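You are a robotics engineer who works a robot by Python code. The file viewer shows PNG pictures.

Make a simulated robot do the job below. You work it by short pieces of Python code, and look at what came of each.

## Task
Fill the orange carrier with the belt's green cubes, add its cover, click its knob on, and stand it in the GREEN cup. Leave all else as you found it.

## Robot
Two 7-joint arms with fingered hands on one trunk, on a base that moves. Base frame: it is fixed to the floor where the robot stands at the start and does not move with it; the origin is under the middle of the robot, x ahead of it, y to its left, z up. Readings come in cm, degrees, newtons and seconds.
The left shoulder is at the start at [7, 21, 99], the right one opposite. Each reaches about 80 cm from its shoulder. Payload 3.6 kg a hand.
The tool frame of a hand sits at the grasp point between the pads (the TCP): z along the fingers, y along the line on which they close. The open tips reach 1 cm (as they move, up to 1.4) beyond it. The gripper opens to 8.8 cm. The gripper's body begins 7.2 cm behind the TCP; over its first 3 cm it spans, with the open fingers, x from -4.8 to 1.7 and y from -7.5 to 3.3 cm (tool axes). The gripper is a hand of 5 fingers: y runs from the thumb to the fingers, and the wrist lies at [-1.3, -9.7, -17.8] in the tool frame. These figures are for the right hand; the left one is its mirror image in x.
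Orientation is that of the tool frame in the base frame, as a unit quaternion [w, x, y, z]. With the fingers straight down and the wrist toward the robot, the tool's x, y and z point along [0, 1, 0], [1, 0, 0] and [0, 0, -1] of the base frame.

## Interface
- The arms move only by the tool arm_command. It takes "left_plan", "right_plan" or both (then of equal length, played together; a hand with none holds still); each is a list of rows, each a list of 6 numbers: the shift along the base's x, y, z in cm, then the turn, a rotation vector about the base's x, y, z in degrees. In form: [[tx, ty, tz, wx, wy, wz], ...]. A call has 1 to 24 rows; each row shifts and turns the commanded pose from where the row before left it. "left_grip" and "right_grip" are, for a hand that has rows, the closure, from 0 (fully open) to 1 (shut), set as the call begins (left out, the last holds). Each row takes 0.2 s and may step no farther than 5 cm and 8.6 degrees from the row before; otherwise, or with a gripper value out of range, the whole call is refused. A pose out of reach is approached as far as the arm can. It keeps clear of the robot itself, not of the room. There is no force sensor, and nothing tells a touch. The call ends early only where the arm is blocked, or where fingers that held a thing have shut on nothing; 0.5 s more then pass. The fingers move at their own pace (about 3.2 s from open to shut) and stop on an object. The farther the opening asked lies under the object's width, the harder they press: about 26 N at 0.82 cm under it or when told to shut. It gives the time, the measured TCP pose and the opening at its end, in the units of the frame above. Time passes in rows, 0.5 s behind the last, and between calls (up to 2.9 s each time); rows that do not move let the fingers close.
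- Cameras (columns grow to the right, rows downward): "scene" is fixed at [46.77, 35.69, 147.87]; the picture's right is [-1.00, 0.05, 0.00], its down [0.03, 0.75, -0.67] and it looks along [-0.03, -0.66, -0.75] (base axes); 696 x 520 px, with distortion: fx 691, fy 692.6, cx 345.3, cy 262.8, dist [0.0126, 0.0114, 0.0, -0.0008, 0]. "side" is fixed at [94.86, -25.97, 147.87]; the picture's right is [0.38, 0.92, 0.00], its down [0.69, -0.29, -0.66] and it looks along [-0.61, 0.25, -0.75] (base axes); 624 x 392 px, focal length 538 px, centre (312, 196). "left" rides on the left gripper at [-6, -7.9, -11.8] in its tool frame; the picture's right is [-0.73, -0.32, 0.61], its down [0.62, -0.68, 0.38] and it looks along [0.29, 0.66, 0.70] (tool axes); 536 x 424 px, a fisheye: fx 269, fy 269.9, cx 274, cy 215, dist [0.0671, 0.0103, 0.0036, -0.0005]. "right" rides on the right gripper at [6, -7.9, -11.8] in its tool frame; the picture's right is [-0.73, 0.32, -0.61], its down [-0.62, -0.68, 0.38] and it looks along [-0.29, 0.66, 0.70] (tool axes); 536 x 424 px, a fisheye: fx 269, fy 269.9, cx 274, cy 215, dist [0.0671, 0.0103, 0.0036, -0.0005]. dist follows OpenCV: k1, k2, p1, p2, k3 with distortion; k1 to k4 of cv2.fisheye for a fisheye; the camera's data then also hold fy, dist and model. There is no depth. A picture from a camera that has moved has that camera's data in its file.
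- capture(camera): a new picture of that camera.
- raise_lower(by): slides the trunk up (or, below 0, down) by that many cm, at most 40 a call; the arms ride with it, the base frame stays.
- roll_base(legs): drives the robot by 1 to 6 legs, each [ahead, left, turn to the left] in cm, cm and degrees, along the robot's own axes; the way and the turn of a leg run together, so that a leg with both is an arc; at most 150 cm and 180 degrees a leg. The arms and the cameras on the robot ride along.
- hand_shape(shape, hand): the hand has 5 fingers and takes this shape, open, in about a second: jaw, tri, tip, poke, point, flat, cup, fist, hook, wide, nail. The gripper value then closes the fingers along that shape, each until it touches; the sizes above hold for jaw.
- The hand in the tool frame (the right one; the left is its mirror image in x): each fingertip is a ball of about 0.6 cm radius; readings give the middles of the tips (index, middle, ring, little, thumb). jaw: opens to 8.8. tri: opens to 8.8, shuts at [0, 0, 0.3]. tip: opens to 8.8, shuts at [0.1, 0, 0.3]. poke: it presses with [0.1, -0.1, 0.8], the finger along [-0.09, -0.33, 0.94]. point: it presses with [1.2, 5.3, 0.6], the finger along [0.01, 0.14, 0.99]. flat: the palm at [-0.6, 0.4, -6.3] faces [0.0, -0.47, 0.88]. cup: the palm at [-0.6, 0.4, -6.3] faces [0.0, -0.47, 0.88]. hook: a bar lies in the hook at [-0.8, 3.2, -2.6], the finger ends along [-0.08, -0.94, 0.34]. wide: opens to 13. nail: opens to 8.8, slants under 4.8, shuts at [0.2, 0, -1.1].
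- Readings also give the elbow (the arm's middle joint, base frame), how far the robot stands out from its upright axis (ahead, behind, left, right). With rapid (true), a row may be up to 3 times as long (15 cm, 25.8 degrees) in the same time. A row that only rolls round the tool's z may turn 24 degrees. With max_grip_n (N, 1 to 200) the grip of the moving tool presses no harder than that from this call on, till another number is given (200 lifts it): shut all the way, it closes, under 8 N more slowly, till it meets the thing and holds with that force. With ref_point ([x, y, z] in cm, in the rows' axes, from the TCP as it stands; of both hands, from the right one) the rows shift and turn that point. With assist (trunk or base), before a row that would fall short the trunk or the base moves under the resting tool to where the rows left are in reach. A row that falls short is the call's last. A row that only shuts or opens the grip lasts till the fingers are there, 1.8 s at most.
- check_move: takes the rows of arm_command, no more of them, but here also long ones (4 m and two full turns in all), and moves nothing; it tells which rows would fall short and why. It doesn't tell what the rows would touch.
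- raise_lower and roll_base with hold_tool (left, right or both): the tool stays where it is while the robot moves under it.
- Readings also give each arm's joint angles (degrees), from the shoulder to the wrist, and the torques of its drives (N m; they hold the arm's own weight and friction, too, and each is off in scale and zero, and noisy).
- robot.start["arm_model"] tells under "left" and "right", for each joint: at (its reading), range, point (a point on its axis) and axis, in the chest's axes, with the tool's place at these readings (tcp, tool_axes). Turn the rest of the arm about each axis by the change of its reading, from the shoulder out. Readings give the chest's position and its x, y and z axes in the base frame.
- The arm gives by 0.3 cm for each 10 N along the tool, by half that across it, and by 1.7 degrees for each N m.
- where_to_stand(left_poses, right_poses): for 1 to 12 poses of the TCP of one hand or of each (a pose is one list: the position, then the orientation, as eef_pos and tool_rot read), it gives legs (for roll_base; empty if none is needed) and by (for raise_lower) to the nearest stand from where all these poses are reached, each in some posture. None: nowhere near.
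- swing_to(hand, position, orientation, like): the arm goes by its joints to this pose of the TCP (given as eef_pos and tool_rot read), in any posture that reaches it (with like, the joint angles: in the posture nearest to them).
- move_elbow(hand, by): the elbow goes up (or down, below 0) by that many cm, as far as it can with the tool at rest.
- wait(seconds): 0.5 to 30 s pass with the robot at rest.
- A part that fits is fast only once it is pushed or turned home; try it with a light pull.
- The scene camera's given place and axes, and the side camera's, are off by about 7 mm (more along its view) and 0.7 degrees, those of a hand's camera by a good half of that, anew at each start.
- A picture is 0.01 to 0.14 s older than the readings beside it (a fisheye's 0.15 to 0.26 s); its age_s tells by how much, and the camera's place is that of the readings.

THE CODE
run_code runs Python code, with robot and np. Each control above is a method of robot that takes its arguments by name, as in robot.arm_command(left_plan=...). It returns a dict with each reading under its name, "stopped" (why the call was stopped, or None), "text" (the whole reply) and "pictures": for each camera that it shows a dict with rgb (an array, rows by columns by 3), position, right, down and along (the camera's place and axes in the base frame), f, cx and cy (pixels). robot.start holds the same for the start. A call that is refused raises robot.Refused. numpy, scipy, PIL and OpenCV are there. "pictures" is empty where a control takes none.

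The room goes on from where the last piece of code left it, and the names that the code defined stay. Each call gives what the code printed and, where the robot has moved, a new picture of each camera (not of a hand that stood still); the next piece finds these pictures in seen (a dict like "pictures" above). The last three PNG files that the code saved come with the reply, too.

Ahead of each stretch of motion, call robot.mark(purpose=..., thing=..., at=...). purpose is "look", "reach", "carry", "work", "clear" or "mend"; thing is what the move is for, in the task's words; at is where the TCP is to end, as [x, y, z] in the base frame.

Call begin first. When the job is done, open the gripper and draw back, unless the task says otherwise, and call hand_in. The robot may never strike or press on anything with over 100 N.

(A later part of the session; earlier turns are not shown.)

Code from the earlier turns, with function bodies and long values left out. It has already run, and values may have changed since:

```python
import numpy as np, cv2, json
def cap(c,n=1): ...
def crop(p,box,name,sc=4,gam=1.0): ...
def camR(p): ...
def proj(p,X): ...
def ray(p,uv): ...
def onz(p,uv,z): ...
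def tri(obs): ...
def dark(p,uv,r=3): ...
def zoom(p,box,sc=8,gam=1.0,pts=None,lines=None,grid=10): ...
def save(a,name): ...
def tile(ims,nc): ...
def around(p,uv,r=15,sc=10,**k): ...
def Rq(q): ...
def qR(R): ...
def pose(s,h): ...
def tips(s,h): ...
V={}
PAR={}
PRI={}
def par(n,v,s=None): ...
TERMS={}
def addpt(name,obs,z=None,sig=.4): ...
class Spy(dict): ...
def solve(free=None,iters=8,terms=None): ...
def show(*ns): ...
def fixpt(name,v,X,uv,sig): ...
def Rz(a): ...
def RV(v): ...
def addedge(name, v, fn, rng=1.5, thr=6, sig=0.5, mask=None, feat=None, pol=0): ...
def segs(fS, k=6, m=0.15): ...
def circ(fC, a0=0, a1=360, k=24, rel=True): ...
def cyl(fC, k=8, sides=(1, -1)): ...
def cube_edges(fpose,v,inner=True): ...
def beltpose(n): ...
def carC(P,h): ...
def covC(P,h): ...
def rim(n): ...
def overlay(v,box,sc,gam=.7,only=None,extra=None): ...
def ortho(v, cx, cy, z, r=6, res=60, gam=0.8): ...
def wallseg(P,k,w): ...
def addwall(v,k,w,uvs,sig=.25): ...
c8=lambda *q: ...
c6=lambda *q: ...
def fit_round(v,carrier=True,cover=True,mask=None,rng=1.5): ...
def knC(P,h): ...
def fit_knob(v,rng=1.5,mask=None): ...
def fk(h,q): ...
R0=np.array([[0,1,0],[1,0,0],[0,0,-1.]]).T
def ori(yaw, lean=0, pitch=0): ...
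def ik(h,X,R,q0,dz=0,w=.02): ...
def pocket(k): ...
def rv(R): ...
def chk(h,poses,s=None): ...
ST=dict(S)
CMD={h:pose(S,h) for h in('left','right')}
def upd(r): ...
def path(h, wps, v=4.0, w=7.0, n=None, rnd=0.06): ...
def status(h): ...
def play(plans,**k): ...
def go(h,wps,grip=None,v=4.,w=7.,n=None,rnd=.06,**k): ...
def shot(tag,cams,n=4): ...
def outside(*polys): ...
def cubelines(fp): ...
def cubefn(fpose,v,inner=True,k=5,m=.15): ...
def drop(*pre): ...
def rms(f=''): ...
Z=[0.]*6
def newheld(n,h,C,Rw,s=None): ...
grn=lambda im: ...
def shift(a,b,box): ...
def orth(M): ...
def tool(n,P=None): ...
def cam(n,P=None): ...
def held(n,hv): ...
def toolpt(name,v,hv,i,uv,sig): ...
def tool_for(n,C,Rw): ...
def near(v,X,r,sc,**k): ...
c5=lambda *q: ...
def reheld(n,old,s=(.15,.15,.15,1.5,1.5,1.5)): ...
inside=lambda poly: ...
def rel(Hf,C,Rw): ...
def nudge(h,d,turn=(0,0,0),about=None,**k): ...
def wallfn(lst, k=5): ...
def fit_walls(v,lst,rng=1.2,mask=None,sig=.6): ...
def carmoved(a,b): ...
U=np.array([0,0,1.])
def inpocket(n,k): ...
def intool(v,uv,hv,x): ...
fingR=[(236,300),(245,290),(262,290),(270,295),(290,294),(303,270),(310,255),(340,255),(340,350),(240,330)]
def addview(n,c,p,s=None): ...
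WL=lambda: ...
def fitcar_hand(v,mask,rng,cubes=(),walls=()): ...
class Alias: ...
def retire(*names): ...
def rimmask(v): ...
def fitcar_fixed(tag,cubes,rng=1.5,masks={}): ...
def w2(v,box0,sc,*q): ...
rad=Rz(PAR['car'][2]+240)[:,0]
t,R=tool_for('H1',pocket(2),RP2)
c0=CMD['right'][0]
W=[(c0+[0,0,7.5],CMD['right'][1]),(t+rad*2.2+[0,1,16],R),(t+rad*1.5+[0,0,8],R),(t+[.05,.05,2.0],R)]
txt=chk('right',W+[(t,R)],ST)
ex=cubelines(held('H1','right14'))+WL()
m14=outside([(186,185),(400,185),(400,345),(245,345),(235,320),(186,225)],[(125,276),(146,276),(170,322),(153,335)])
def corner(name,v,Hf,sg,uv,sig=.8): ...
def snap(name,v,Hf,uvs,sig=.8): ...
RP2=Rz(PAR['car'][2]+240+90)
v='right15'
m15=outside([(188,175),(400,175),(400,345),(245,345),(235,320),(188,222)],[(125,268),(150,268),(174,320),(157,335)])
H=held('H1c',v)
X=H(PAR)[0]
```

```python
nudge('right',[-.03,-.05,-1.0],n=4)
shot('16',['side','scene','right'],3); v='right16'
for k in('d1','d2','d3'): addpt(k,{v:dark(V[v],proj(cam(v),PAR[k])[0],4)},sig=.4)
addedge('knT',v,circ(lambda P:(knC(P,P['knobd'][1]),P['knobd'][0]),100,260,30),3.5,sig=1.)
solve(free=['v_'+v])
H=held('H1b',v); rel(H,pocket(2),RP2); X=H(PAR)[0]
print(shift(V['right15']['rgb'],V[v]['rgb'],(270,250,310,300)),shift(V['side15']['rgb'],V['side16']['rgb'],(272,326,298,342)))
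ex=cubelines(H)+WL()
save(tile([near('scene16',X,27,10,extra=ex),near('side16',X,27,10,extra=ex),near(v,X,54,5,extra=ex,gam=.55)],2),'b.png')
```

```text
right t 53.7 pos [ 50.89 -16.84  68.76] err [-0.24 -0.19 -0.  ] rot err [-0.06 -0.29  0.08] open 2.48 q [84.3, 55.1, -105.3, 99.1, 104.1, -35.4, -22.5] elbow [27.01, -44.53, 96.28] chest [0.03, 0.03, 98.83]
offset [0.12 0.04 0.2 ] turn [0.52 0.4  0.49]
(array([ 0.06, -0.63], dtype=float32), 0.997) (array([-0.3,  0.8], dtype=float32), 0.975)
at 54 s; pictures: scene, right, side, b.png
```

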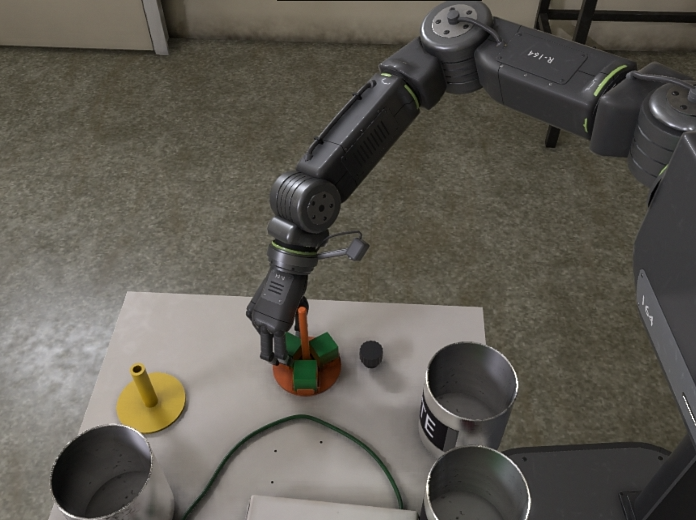

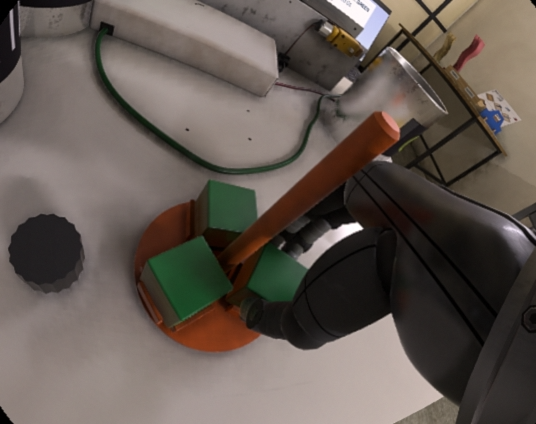

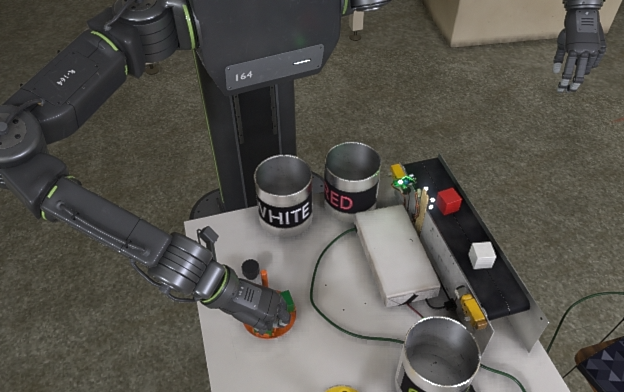

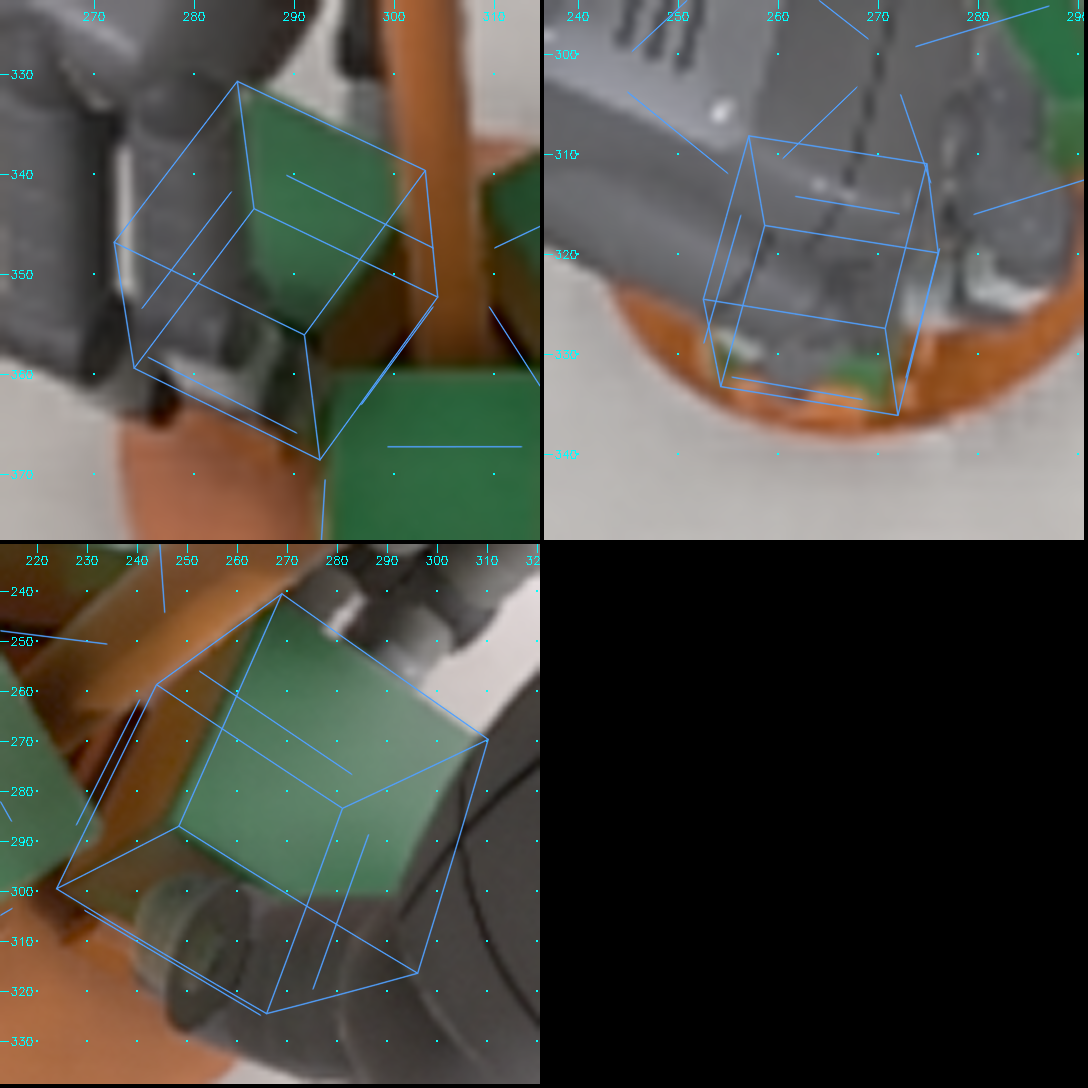

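```python
c0=CMD['right'][0]; R=ori(0); top=covC(PAR,PAR['covd'][3]); gp=top+[.25+.2,0+.08,-2.2-.1]
W=[(c0+rad*1.0+[0,0,5.5],CMD['right'][1]),(c0+rad*4+[0,0,10],ori(50,-7)),(gp+[-1,0,6.5],R),(gp+[0,0,4.2],R)]
txt=chk('right',W+[(gp,R),(gp+[0,0,14],R),(carC(PAR,20),R),(carC(PAR,9.5),R)],ST); print(txt); assert txt.startswith('every')
robot.mark(purpose='clear',thing='green cube',at=[float(x) for x in W[1][0]])
play({'right':[Z]},right_grip=.54)
robot.mark(purpose='reach',thing='cover',at=[float(x) for x in gp])
go('right',W,v=3.2,rnd=.035)
shot('17',['side','scene','right'])
save(near('right17',covC(PAR,4),100,5),'a.png')
save(tile([near('scene17',carC(PAR,5),55,5),near('side17',carC(PAR,5),46,6),near('scene17',covC(PAR,8),70,4)],2),'b.png')
```

```text
every row is in reach
right fingertips at the last pose, as now bent (base frame): [[50.7, -14.8, 75.3], [50.7, -16.2, 75.3], [48.6, -17.6, 81.1], [48.5, -18.6, 81.6], [46.9, -15.5, 75.4]]
right t 56.2 pos [ 50.88 -16.72  68.7 ] err [-0.25 -0.07 -0.06] rot err [-0.06 -0.29  0.08] open 4.09 q [84.3, 54.9, -105.4, 99.1, 103.9, -35.3, -22.3] elbow [26.98, -44.85, 96.05] chest [0.03, 0.03, 98.83]
right t 59.4 pos [ 69.62 -11.25  76.09] err [-0.14 -0.11 -0.07] rot err [-0.08  0.08  0.08] open 4.09 q [96.6, 20.2, -113.0, 65.0, 73.1, -49.2, 56.9] elbow [36.47, -28.86, 101.42] chest [0.31, 0.15, 99.06]
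at 59 s; pictures: scene, right, side, a.png, b.png
```

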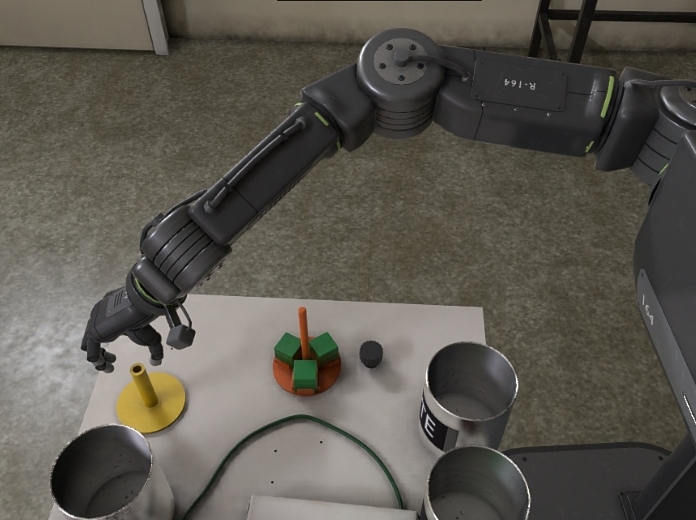

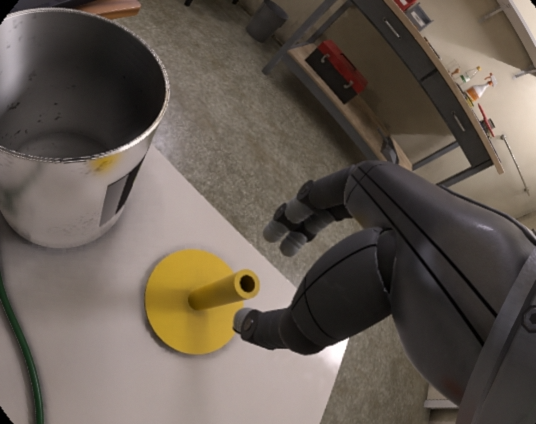

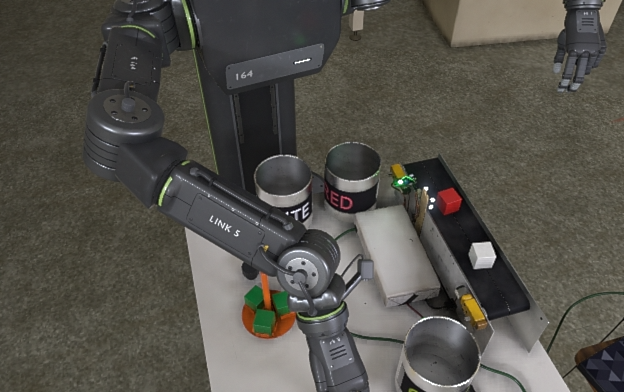

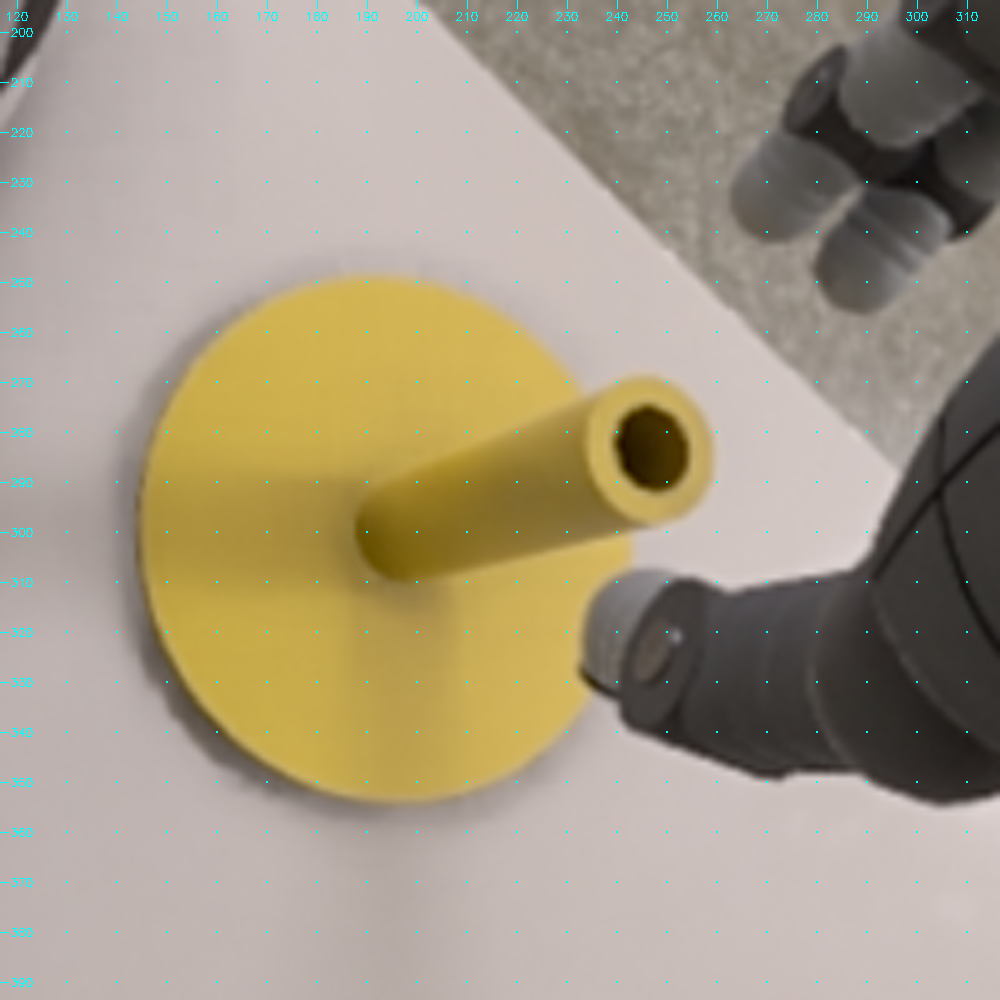

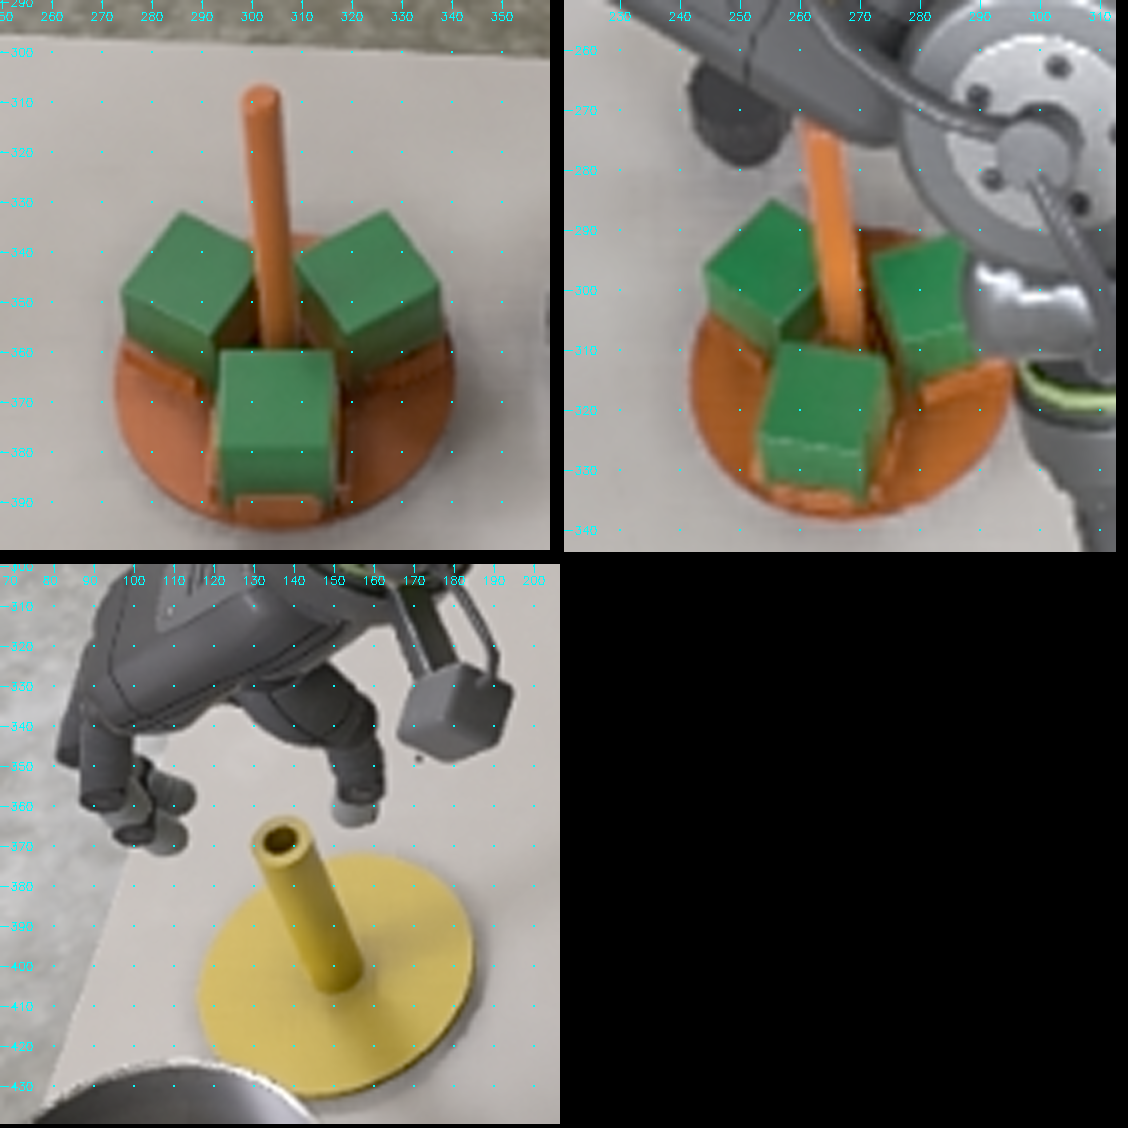

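```python
drop('H1c'); retire('car','P0','P1'); par('P2',[0]*6,[.1,.1,.5,3,3,2]); PRI['car']=(PAR['car'].copy(),np.array([5,5,.7]))
v='right17'; mth=outside([(229,310),(240,303),(300,300),(300,350),(229,338)],[(228,264),(262,264),(262,304),(238,304)])
def fitcov_hand(v,rng):
    addedge('covF',v,circ(lambda P:(covC(P,P['covd'][1]),P['covd'][0]),0,360,36),rng,mask=mth)
    addedge('covP',v,cyl(lambda P:(covC(P,1.5),covC(P,6),P['covd'][2])),rng)
    addedge('covT',v,circ(lambda P:(covC(P,P['covd'][3]),P['covd'][2]),95,265,10),rng)
    if rng<2: addedge('covH',v,circ(lambda P:(covC(P,P['covd'][3]),P['covd'][4]),0,360,12),rng)
for it in range(3):
    fitcar_fixed('17',[],1.5,{'side':lambda e:e[1]>278 and not(e[0]>280 and e[1]<313)})
    for k in range(3): addedge('P%d'%k,'scene17',cubefn(inpocket('P%d'%k,k),'scene17'),1.3,mask=(lambda e:e[1]<381) if k==0 else (lambda e:e[1]<357 and not 298<e[0]<310))
    addedge('P2','side17',cubefn(inpocket('P2',2),'side17'),1.3,mask=lambda e:e[1]<328)
    fitcov_hand(v,3 if it==0 else 1.5)
    solve(free=['car','P0','P1','P2','v_'+v])
addedge('cupG',v,circ(lambda P:(np.array([P['cupG'][0],P['cupG'][1],P['cupd'][1]]),P['cupd'][0]),70,290,30),3,sig=1.2)
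solve(iters=3)
show('cam','z','car','cov','P2','cup','v_'+v); rms('17')
t,R=tool(v); print(t-CMD['right'][0], R.T@(covC(PAR,PAR['covd'][3])-t), ST['right_fingertips'])
save(overlay(v,(0,0,270,360),3),'a.png')
save(tile([near('scene17',carC(PAR,5),55,5),near('side17',carC(PAR,5),46,6)],2),'b.png')
```

```text
cam_scene [-0.75  0.13  0.5   0.72  0.91  1.01] +- [0.1  0.07 0.05 0.12 0.16 0.09]
cam_side [ 0.27 -0.34  0.28  0.04  0.02 -0.15] +- [0.1  0.08 0.05 0.14 0.15 0.08]
cam_left [ 0.34  0.15  0.25 -0.21 -0.02  0.08] +- [0.06 0.06 0.05 0.04 0.04 0.05]
cam_right [-0.29 -0.53 -0.31  0.17 -0.35  0.85] +- [0.05 0.05 0.05 0.04 0.04 0.05]
zt [66.04] +- [0.06]
zb [75.08] +- [0.05]
car [ 48.93 -15.68  87.08] +- [0.04 0.04 0.56]
card [ 4.64  0.41  0.49 12.7 ] +- [0.01 0.02 0.   0.04]
cov [ 69.35 -11.25] +- [0.04 0.04]
covd [4.39 0.35 0.86 8.2  0.5 ] +- [0.01 0.03 0.01 0.02 0.01]
cupd [ 5.24 77.64] +- [0.02 0.07]
cupG [70.02  3.27] +- [0.05 0.05]
cupW [29.5 -5.4] +- [0.07 0.07]
cupR [31.26  7.8 ] +- [0.06 0.07]
carb [0.07] +- [0.03]
covb [0.34] +- [0.03]
v_right17 [ 0.03  0.03  0.   -0.11  0.03  0.17] +- [0.07 0.07 0.08 0.04 0.04 0.04]
P2 [-0.02 -0.01  0.02 -0.63 -0.2   0.36] +- [0.03 0.04 0.04 0.93 1.17 1.01]
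{'carF@scene17': 0.1, 'carN@scene17': 0.3, 'carP@scene17': 0.4, 'carF@side17': 0.6, 'carN@side17': 0.5, 'carP@side17': 0.7, 'P0@scene17': 0.4, 'P1@scene17': 0.5, 'P2@scene17': 0.4, 'P2@side17': 0.6, 'covF@right17': 0.6, 'covP@right17': 0.3, 'covT@right17': 0.5, 'covH@right17': 0.9, 'cupG@right17': 0.5}
[-0.25 -0.08  0.1 ] [-0.03 -0.16  2.03] [[0.62, 2.63, 0.25], [-0.73, 2.58, 0.43], [-2.07, -0.49, -4.7], [-3.11, -0.71, -5.24], [0.02, -2.67, 0.31]]
at 59 s; pictures: a.png, b.png
```

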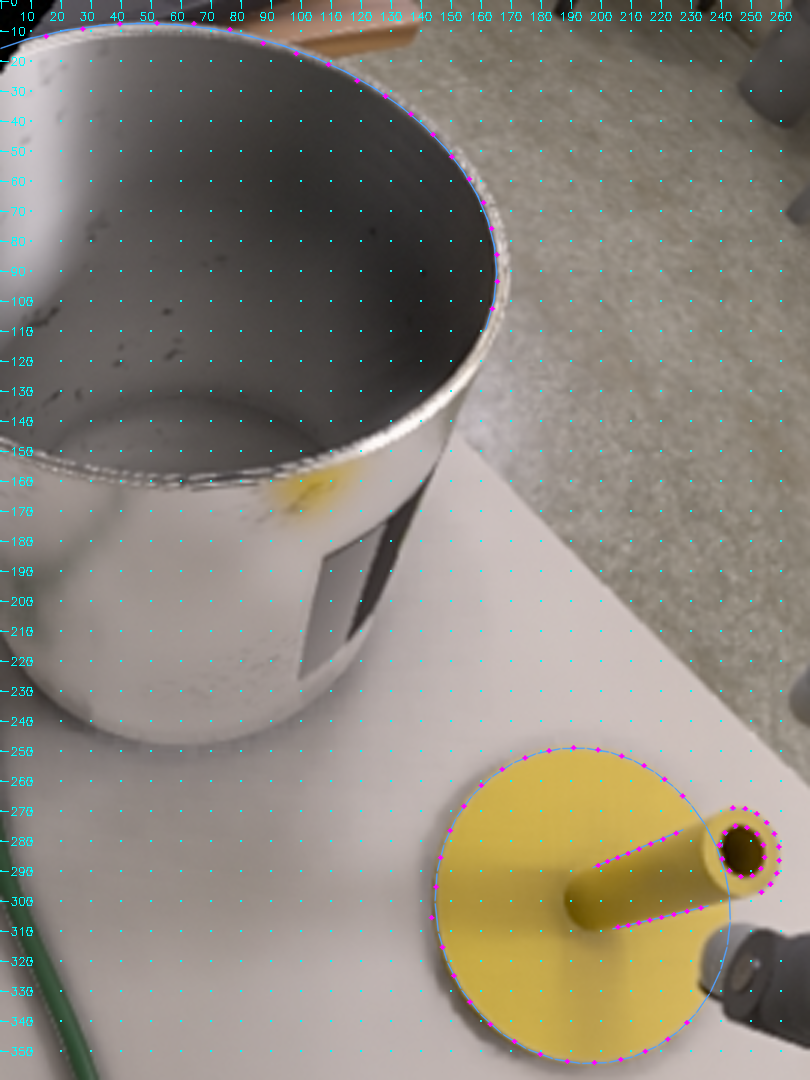

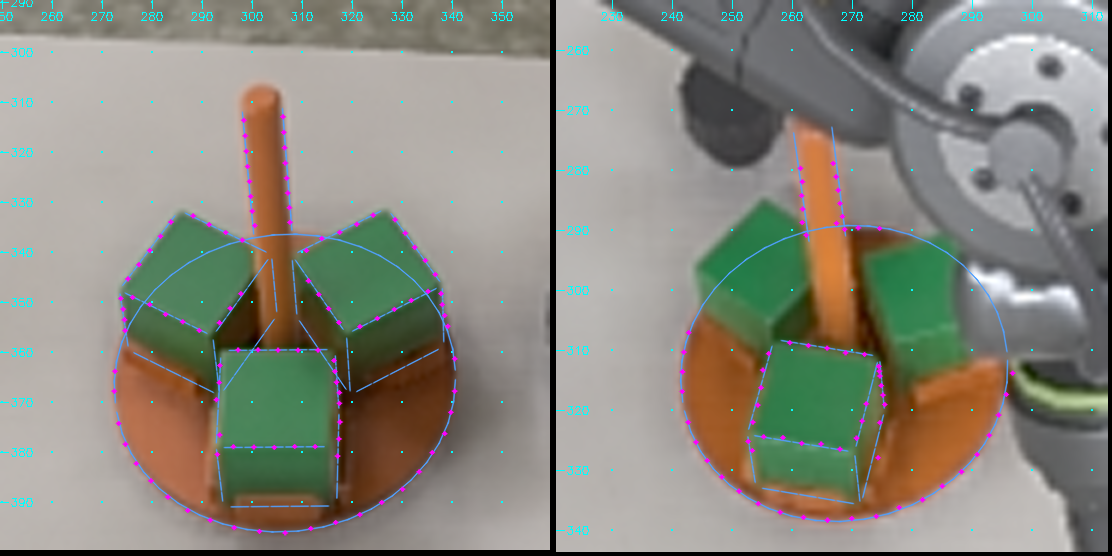

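```python
nudge('right',[-.03,0,-4.2],v=1.4,grip=.66)
play({'right':[Z]},right_grip=1.,max_grip_n=10); print(ST['right_fingertips'])
shot('18',['scene','right'])
newheld('HC','right',covC(PAR,0),np.eye(3)); H=held('HC','right18')
def covlines(Hf):
    C,R=Hf(PAR); a=np.linspace(0,2*np.pi,60); c=np.stack([np.cos(a),np.sin(a),0*a],1); d=PAR['covd']
    return [C+(c*d[0]+[0,0,d[1]])@R.T,C+(c*d[2]+[0,0,d[1]])@R.T,C+(c*d[2]+[0,0,d[3]])@R.T]
save(near('right18',covC(PAR,5),100,5,extra=covlines(H)),'a.png')
save(near('scene18',covC(PAR,5),60,7,extra=covlines(H)),'b.png')
```

```text
right t 60.9 pos [ 69.57 -11.1   72.08] err [-0.16  0.04  0.12] rot err [-0.08  0.08  0.08] open 3.1 q [91.9, 18.9, -113.4, 62.3, 69.5, -46.1, 58.7] elbow [36.99, -28.42, 99.16] chest [0.3, 0.15, 99.06]
right t 62.9 pos [ 69.58 -11.11  72.08] err [-0.15  0.03  0.12] rot err [-0.08  0.08  0.08] open 1.0 q [91.9, 18.9, -113.4, 62.3, 69.5, -46.1, 58.7] elbow [36.99, -28.42, 99.16] chest [0.31, 0.15, 99.06]
[[0.72, 0.81, 0.22], [-0.81, 1.01, 0.32], [-2.14, -0.63, -5.1], [-3.05, -0.67, -5.55], [0.03, -1.47, 0.22]]
at 63 s; pictures: scene, right, side, a.png, b.png
```

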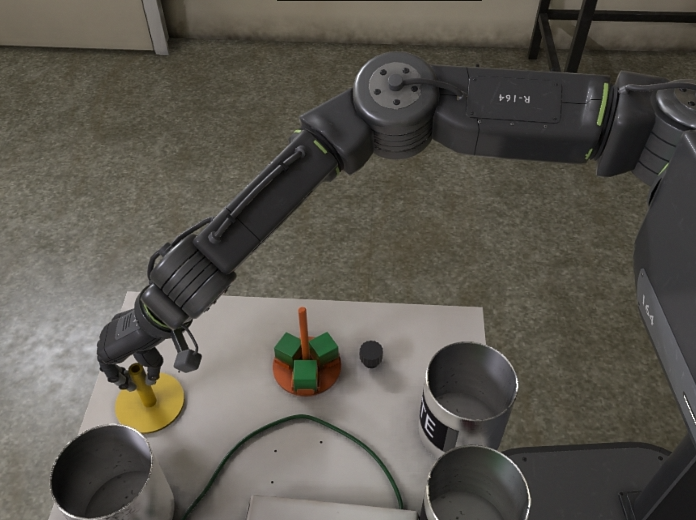

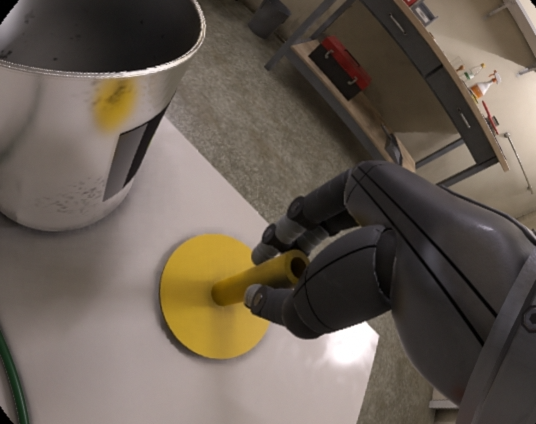

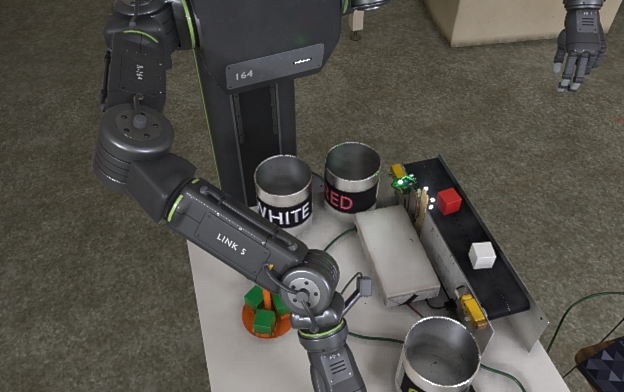

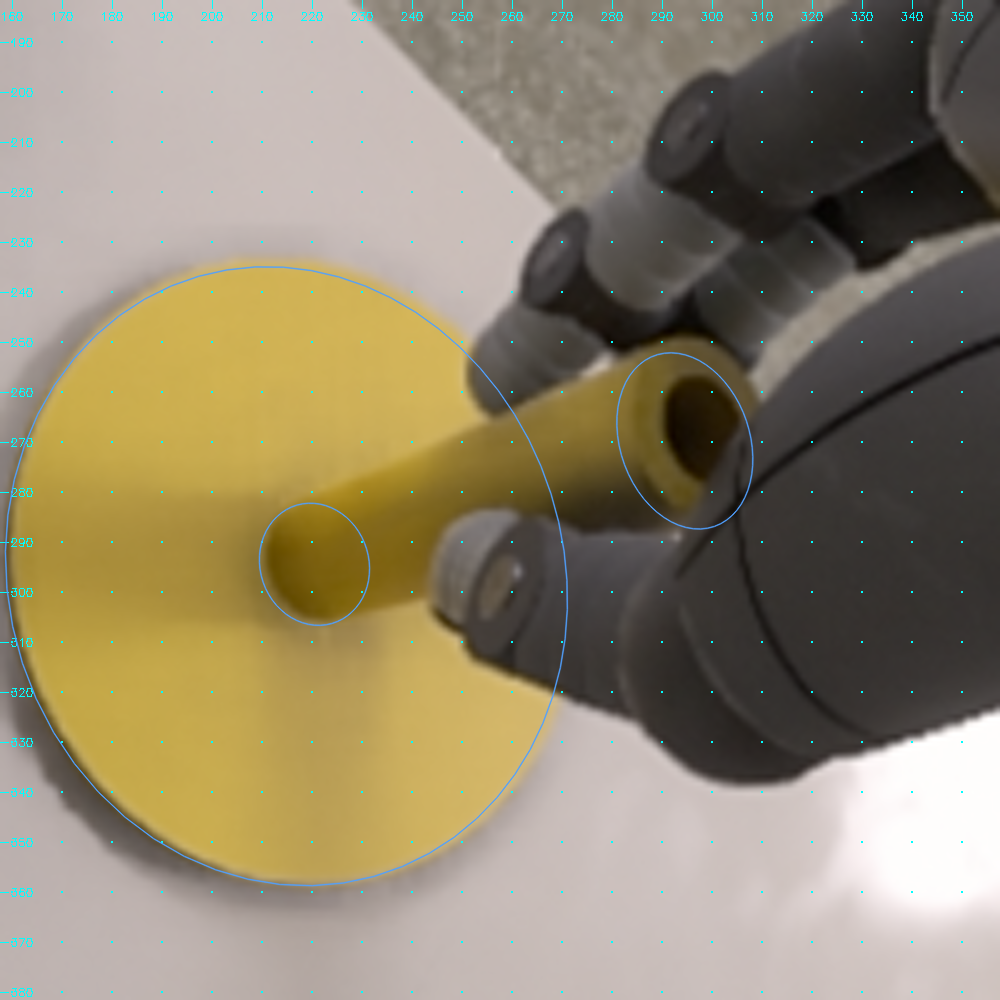

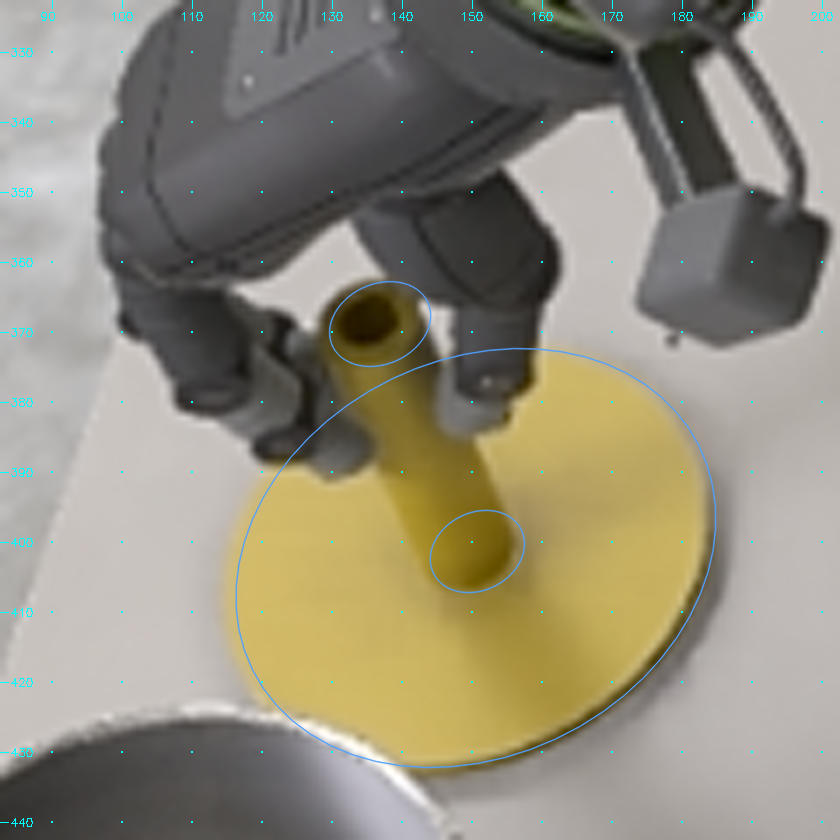

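```python
c0=CMD['right'][0]; d=carC(PAR,PAR['card'][3])-covC(PAR,0)-[.18,-.05,0]; e=c0+d
robot.mark(purpose='carry',thing='cover',at=[float(x) for x in e+[0,0,-9.3]])
go('right',[(c0+[0,0,5],None),(e+[8,1.7,2.2],None),(e+[0,0,2.2],None),(e+[0,0,1.0],None)],v=2.8,rnd=.05)
shot('19',['scene','side','right']); print(ST['right_fingertips'])
H=held('HC','right19'); X=H(PAR)[0]
save(near('right19',X+3*U,110,4,extra=covlines(H)),'a.png')
save(tile([near('scene19',X-U,90,4,extra=covlines(H)),near('side19',X-U,72,5,extra=covlines(H))],2),'b.png')
```

```text
right t 66.1 pos [ 49.06 -15.51  85.69] err [-0.07  0.    0.03] rot err [-0.24 -0.08  0.16] open 1.05 q [118.2, 50.3, -113.2, 125.2, 66.7, -69.4, 80.1] elbow [26.48, -42.92, 108.25] chest [0.15, 0.09, 99.12]
[[0.81, 0.82, 0.21], [-0.67, 1.0, 0.32], [-2.14, -0.39, -5.54], [-3.03, -0.58, -5.9], [-0.06, -1.3, 0.2]]
at 66 s; pictures: scene, right, side, a.png, b.png
```

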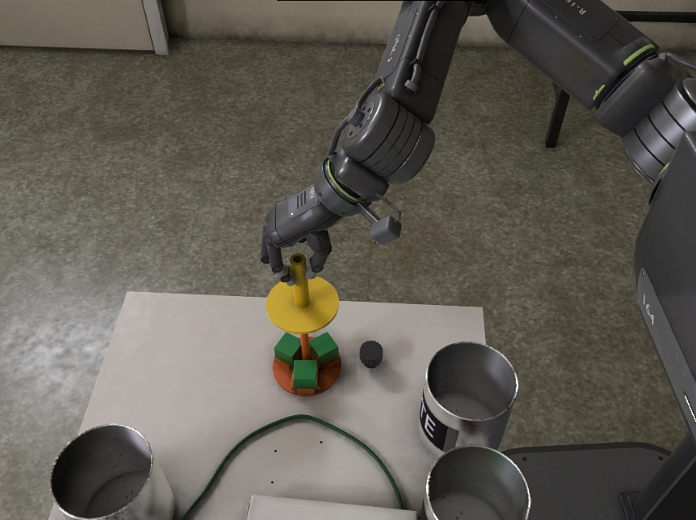

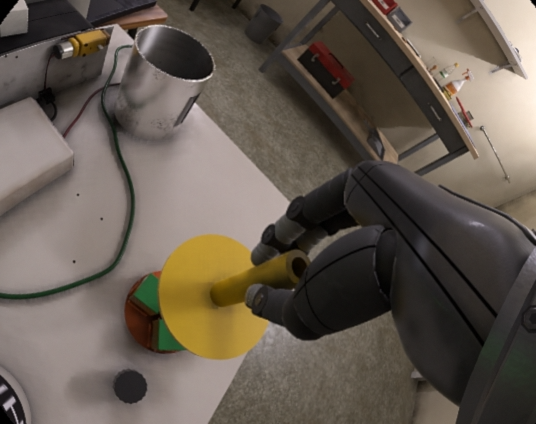

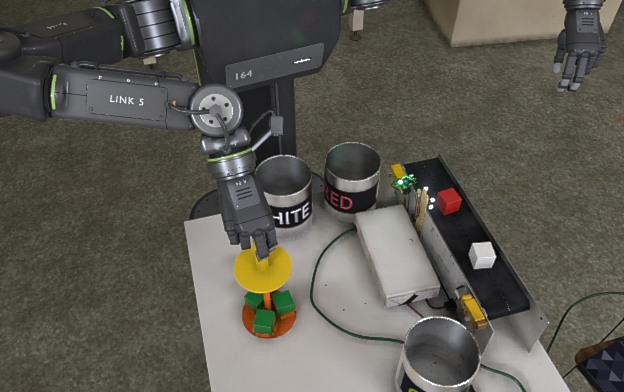

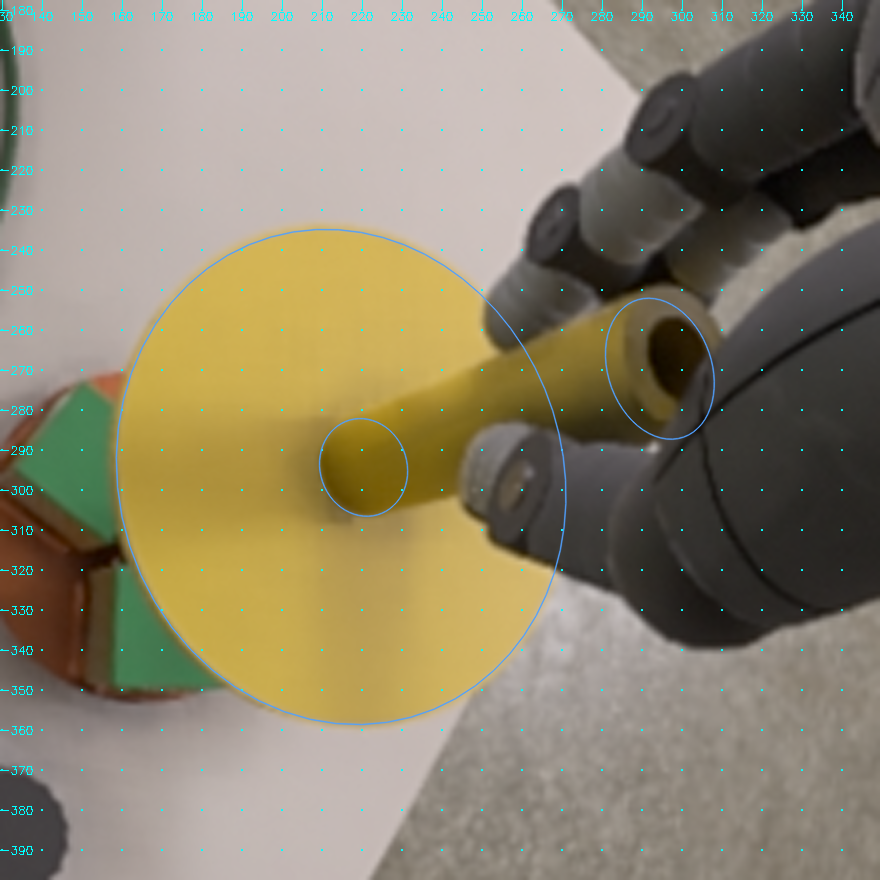

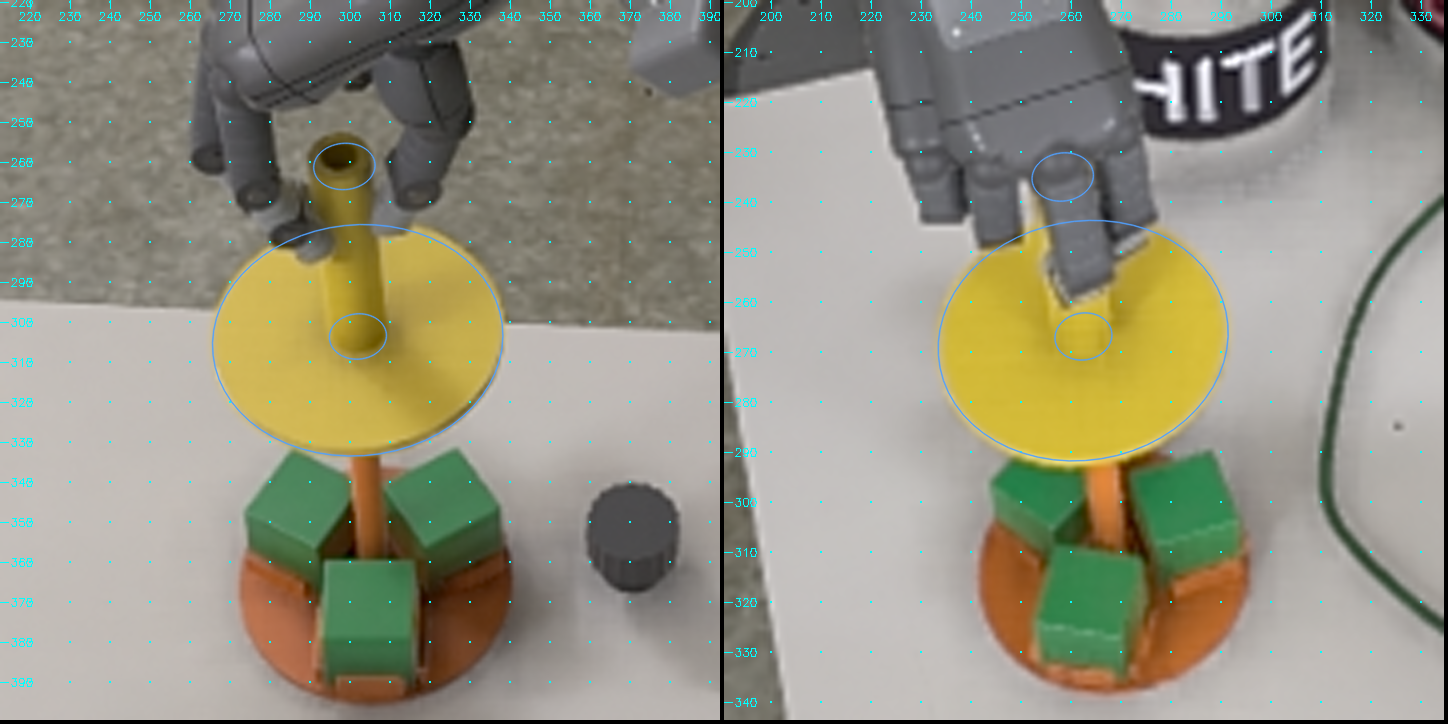

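```python
yel=lambda im:(np.minimum(im[:,:,0],im[:,:,1])-im[:,:,2])/(im.sum(2)+60)*400
def hp(Hf,h):
    def f(P):
        C,R=Hf(P); return C+R[:,2]*h(P)
    return f
def fit_cover_held(n,tag,rng):
    Hf=held(n,'right'+tag)
    for c in('right','scene','side'):
        v=c+tag; cc=cam(v); b='bias_'+c
        if b not in PAR: par(b,0,.06)
        t,R=tool('right'+tag)
        if c=='right': m=outside([(246,248),(275,215),(330,215),(330,340),(262,326),(240,305),(246,280)])
        else: m=outside(cv2.convexHull(proj(cc,[t+R@x for x in [(1.6,4.6,0),(1.6,-2.8,1),(-1.6,-2.8,1),(-1.6,2.5,1),(1.6,2.5,1),(-4.8,3.5,-2),(-4.8,-4,-8),(2,-4,-8),(2,5,-5),(-4.8,4,-6)]]).astype(np.float32))[:,0])
        top=hp(Hf,lambda P:P['covd'][1]); bot=hp(Hf,lambda P:0)
        addedge(n+'F',v,circ(lambda P,b=b:(top(P),P['covd'][0]+P[b][0],Hf(P)[1]),90,270,30),rng,mask=m,feat=yel,sig=.4)
        addedge(n+'S1',v,circ(lambda P,b=b:(bot(P),P['covd'][0]+P[b][0],Hf(P)[1]),60,88,6),rng,mask=m,feat=yel,sig=.4)
        addedge(n+'S2',v,circ(lambda P,b=b:(bot(P),P['covd'][0]+P[b][0],Hf(P)[1]),-88,-60,6),rng,mask=m,feat=yel,sig=.4)
        addedge(n+'N',v,circ(lambda P,b=b:(bot(P),P['covd'][0]+P[b][0],Hf(P)[1]),-55,55,12),rng,mask=m,feat=yel,sig=.8)
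        T=hp(Hf,lambda P:P['covd'][3])
        if c!='side':
            addedge(n+'P',v,cyl(lambda P:(hp(Hf,lambda P:.8)(P),hp(Hf,lambda P:3.)(P),P['covd'][2]),5),rng,thr=4)
            addedge(n+'H',v,circ(lambda P:(T(P),P['covd'][4],Hf(P)[1]),0,360,14),rng*(1.6 if c=='right' else .8),thr=4,mask=(lambda e:e[0]+.45*(e[1]-270)<301.5) if c=='right' else None)
        if c=='scene': addedge(n+'T',v,circ(lambda P:(T(P),P['covd'][2],Hf(P)[1]),90,270,9),rng,thr=4)
        if c=='right': addedge(n+'P2',v,cyl(lambda P:(hp(Hf,lambda P:4)(P),hp(Hf,lambda P:8.)(P),P['covd'][2]),8),rng,thr=4,mask=lambda e:e[1]<276,feat=yel)
    return Hf
def fit_world_right(tag,rng,dots=('d1','d2','d3'),knob=True,carmask=None):
    v='right'+tag
    for k in dots: addpt(k,{v:dark(V[v],proj(cam(v),PAR[k])[0],4)},sig=.25)
    if knob: addedge('knT',v,circ(lambda P:(knC(P,P['knobd'][1]),P['knobd'][0]),90,270,20),rng,sig=.8)
    addedge('carN',v,circ(lambda P:(carC(P,P['carb'][0]),P['card'][0]),-85,85,24),rng,mask=carmask)
reheld('HC1','HC',(.5,.5,.5,3,3,.01))
q=proj(cam('right19'),covlines(H)[0]); cm=outside((q-q.mean(0))*1.07+q.mean(0))
def pt_on(name,v,fX,uv,sig): TERMS[name+'@'+v]=lambda P:(proj(cam(v,P),fX(P))[0]-np.array(uv))/sig
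H=held('HC1','right19'); T=hp(H,lambda P:P['covd'][3])
pt_on('ini','right19',T,(299,267),1); pt_on('ini','scene19',T,(297.5,258.5),1); pt_on('ini2','right19',hp(H,lambda P:.35),(221,294),1)
solve(free=['HC1']); drop('ini')
for it in range(4):
    fit_world_right('19',2,carmask=cm); H=fit_cover_held('HC1','19',2.5 if it==0 else 1.4)
    solve(free=['HC1','v_right19','bias_right','bias_scene','bias_side'])
show('HC1','v_right19','bias'); rms('19')
tipP=carC(PAR,PAR['card'][3]); rel(H,tipP,np.eye(3)); X=H(PAR)[0]
save(near('right19',X+1*U,110,4),'a.png')
save(tile([near('scene19',X+2*U,50,7),near('side19',X,39,9)],2),'b.png')
```

```text
v_right19 [ 0.11 -0.13 -0.01  0.07 -0.09  0.06] +- [0.06 0.06 0.06 0.02 0.02 0.03]
HC1 [-0.04 -0.32  5.76  0.64  1.11 -0.  ] +- [0.01 0.02 0.03 0.12 0.12 0.01]
bias_right [-0.01] +- [0.01]
bias_scene [-0.01] +- [0.01]
bias_side [-0.07] +- [0.01]
{'d1@right19': 0.1, 'd2@right19': 0.5, 'd3@right19': 0.6, 'knT@right19': 0.4, 'carN@right19': 0.7, 'HC1F@right19': 0.5, 'HC1S1@right19': 1.2, 'HC1S2@right19': 1.4, 'HC1N@right19': 0.4, 'HC1P@right19': 0.5, 'HC1H@right19': 0.7, 'HC1P2@right19': 1.4, 'HC1F@scene19': 2.3, 'HC1S1@scene19': 0.2, 'HC1S2@scene19': 0.6, 'HC1N@scene19': 0.5, 'HC1P@scene19': 1.2, 'HC1H@scene19': 0.5, 'HC1T@scene19': 0.4, 'HC1F@side19': 0.8, 'HC1S1@side19': 0.4, 'HC1S2@side19': 0.3, 'HC1N@side19': 0.2}
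offset [-0.1   0.02  1.25] turn [0.59 0.82 0.07]
at 66 s; pictures: a.png, b.png
```

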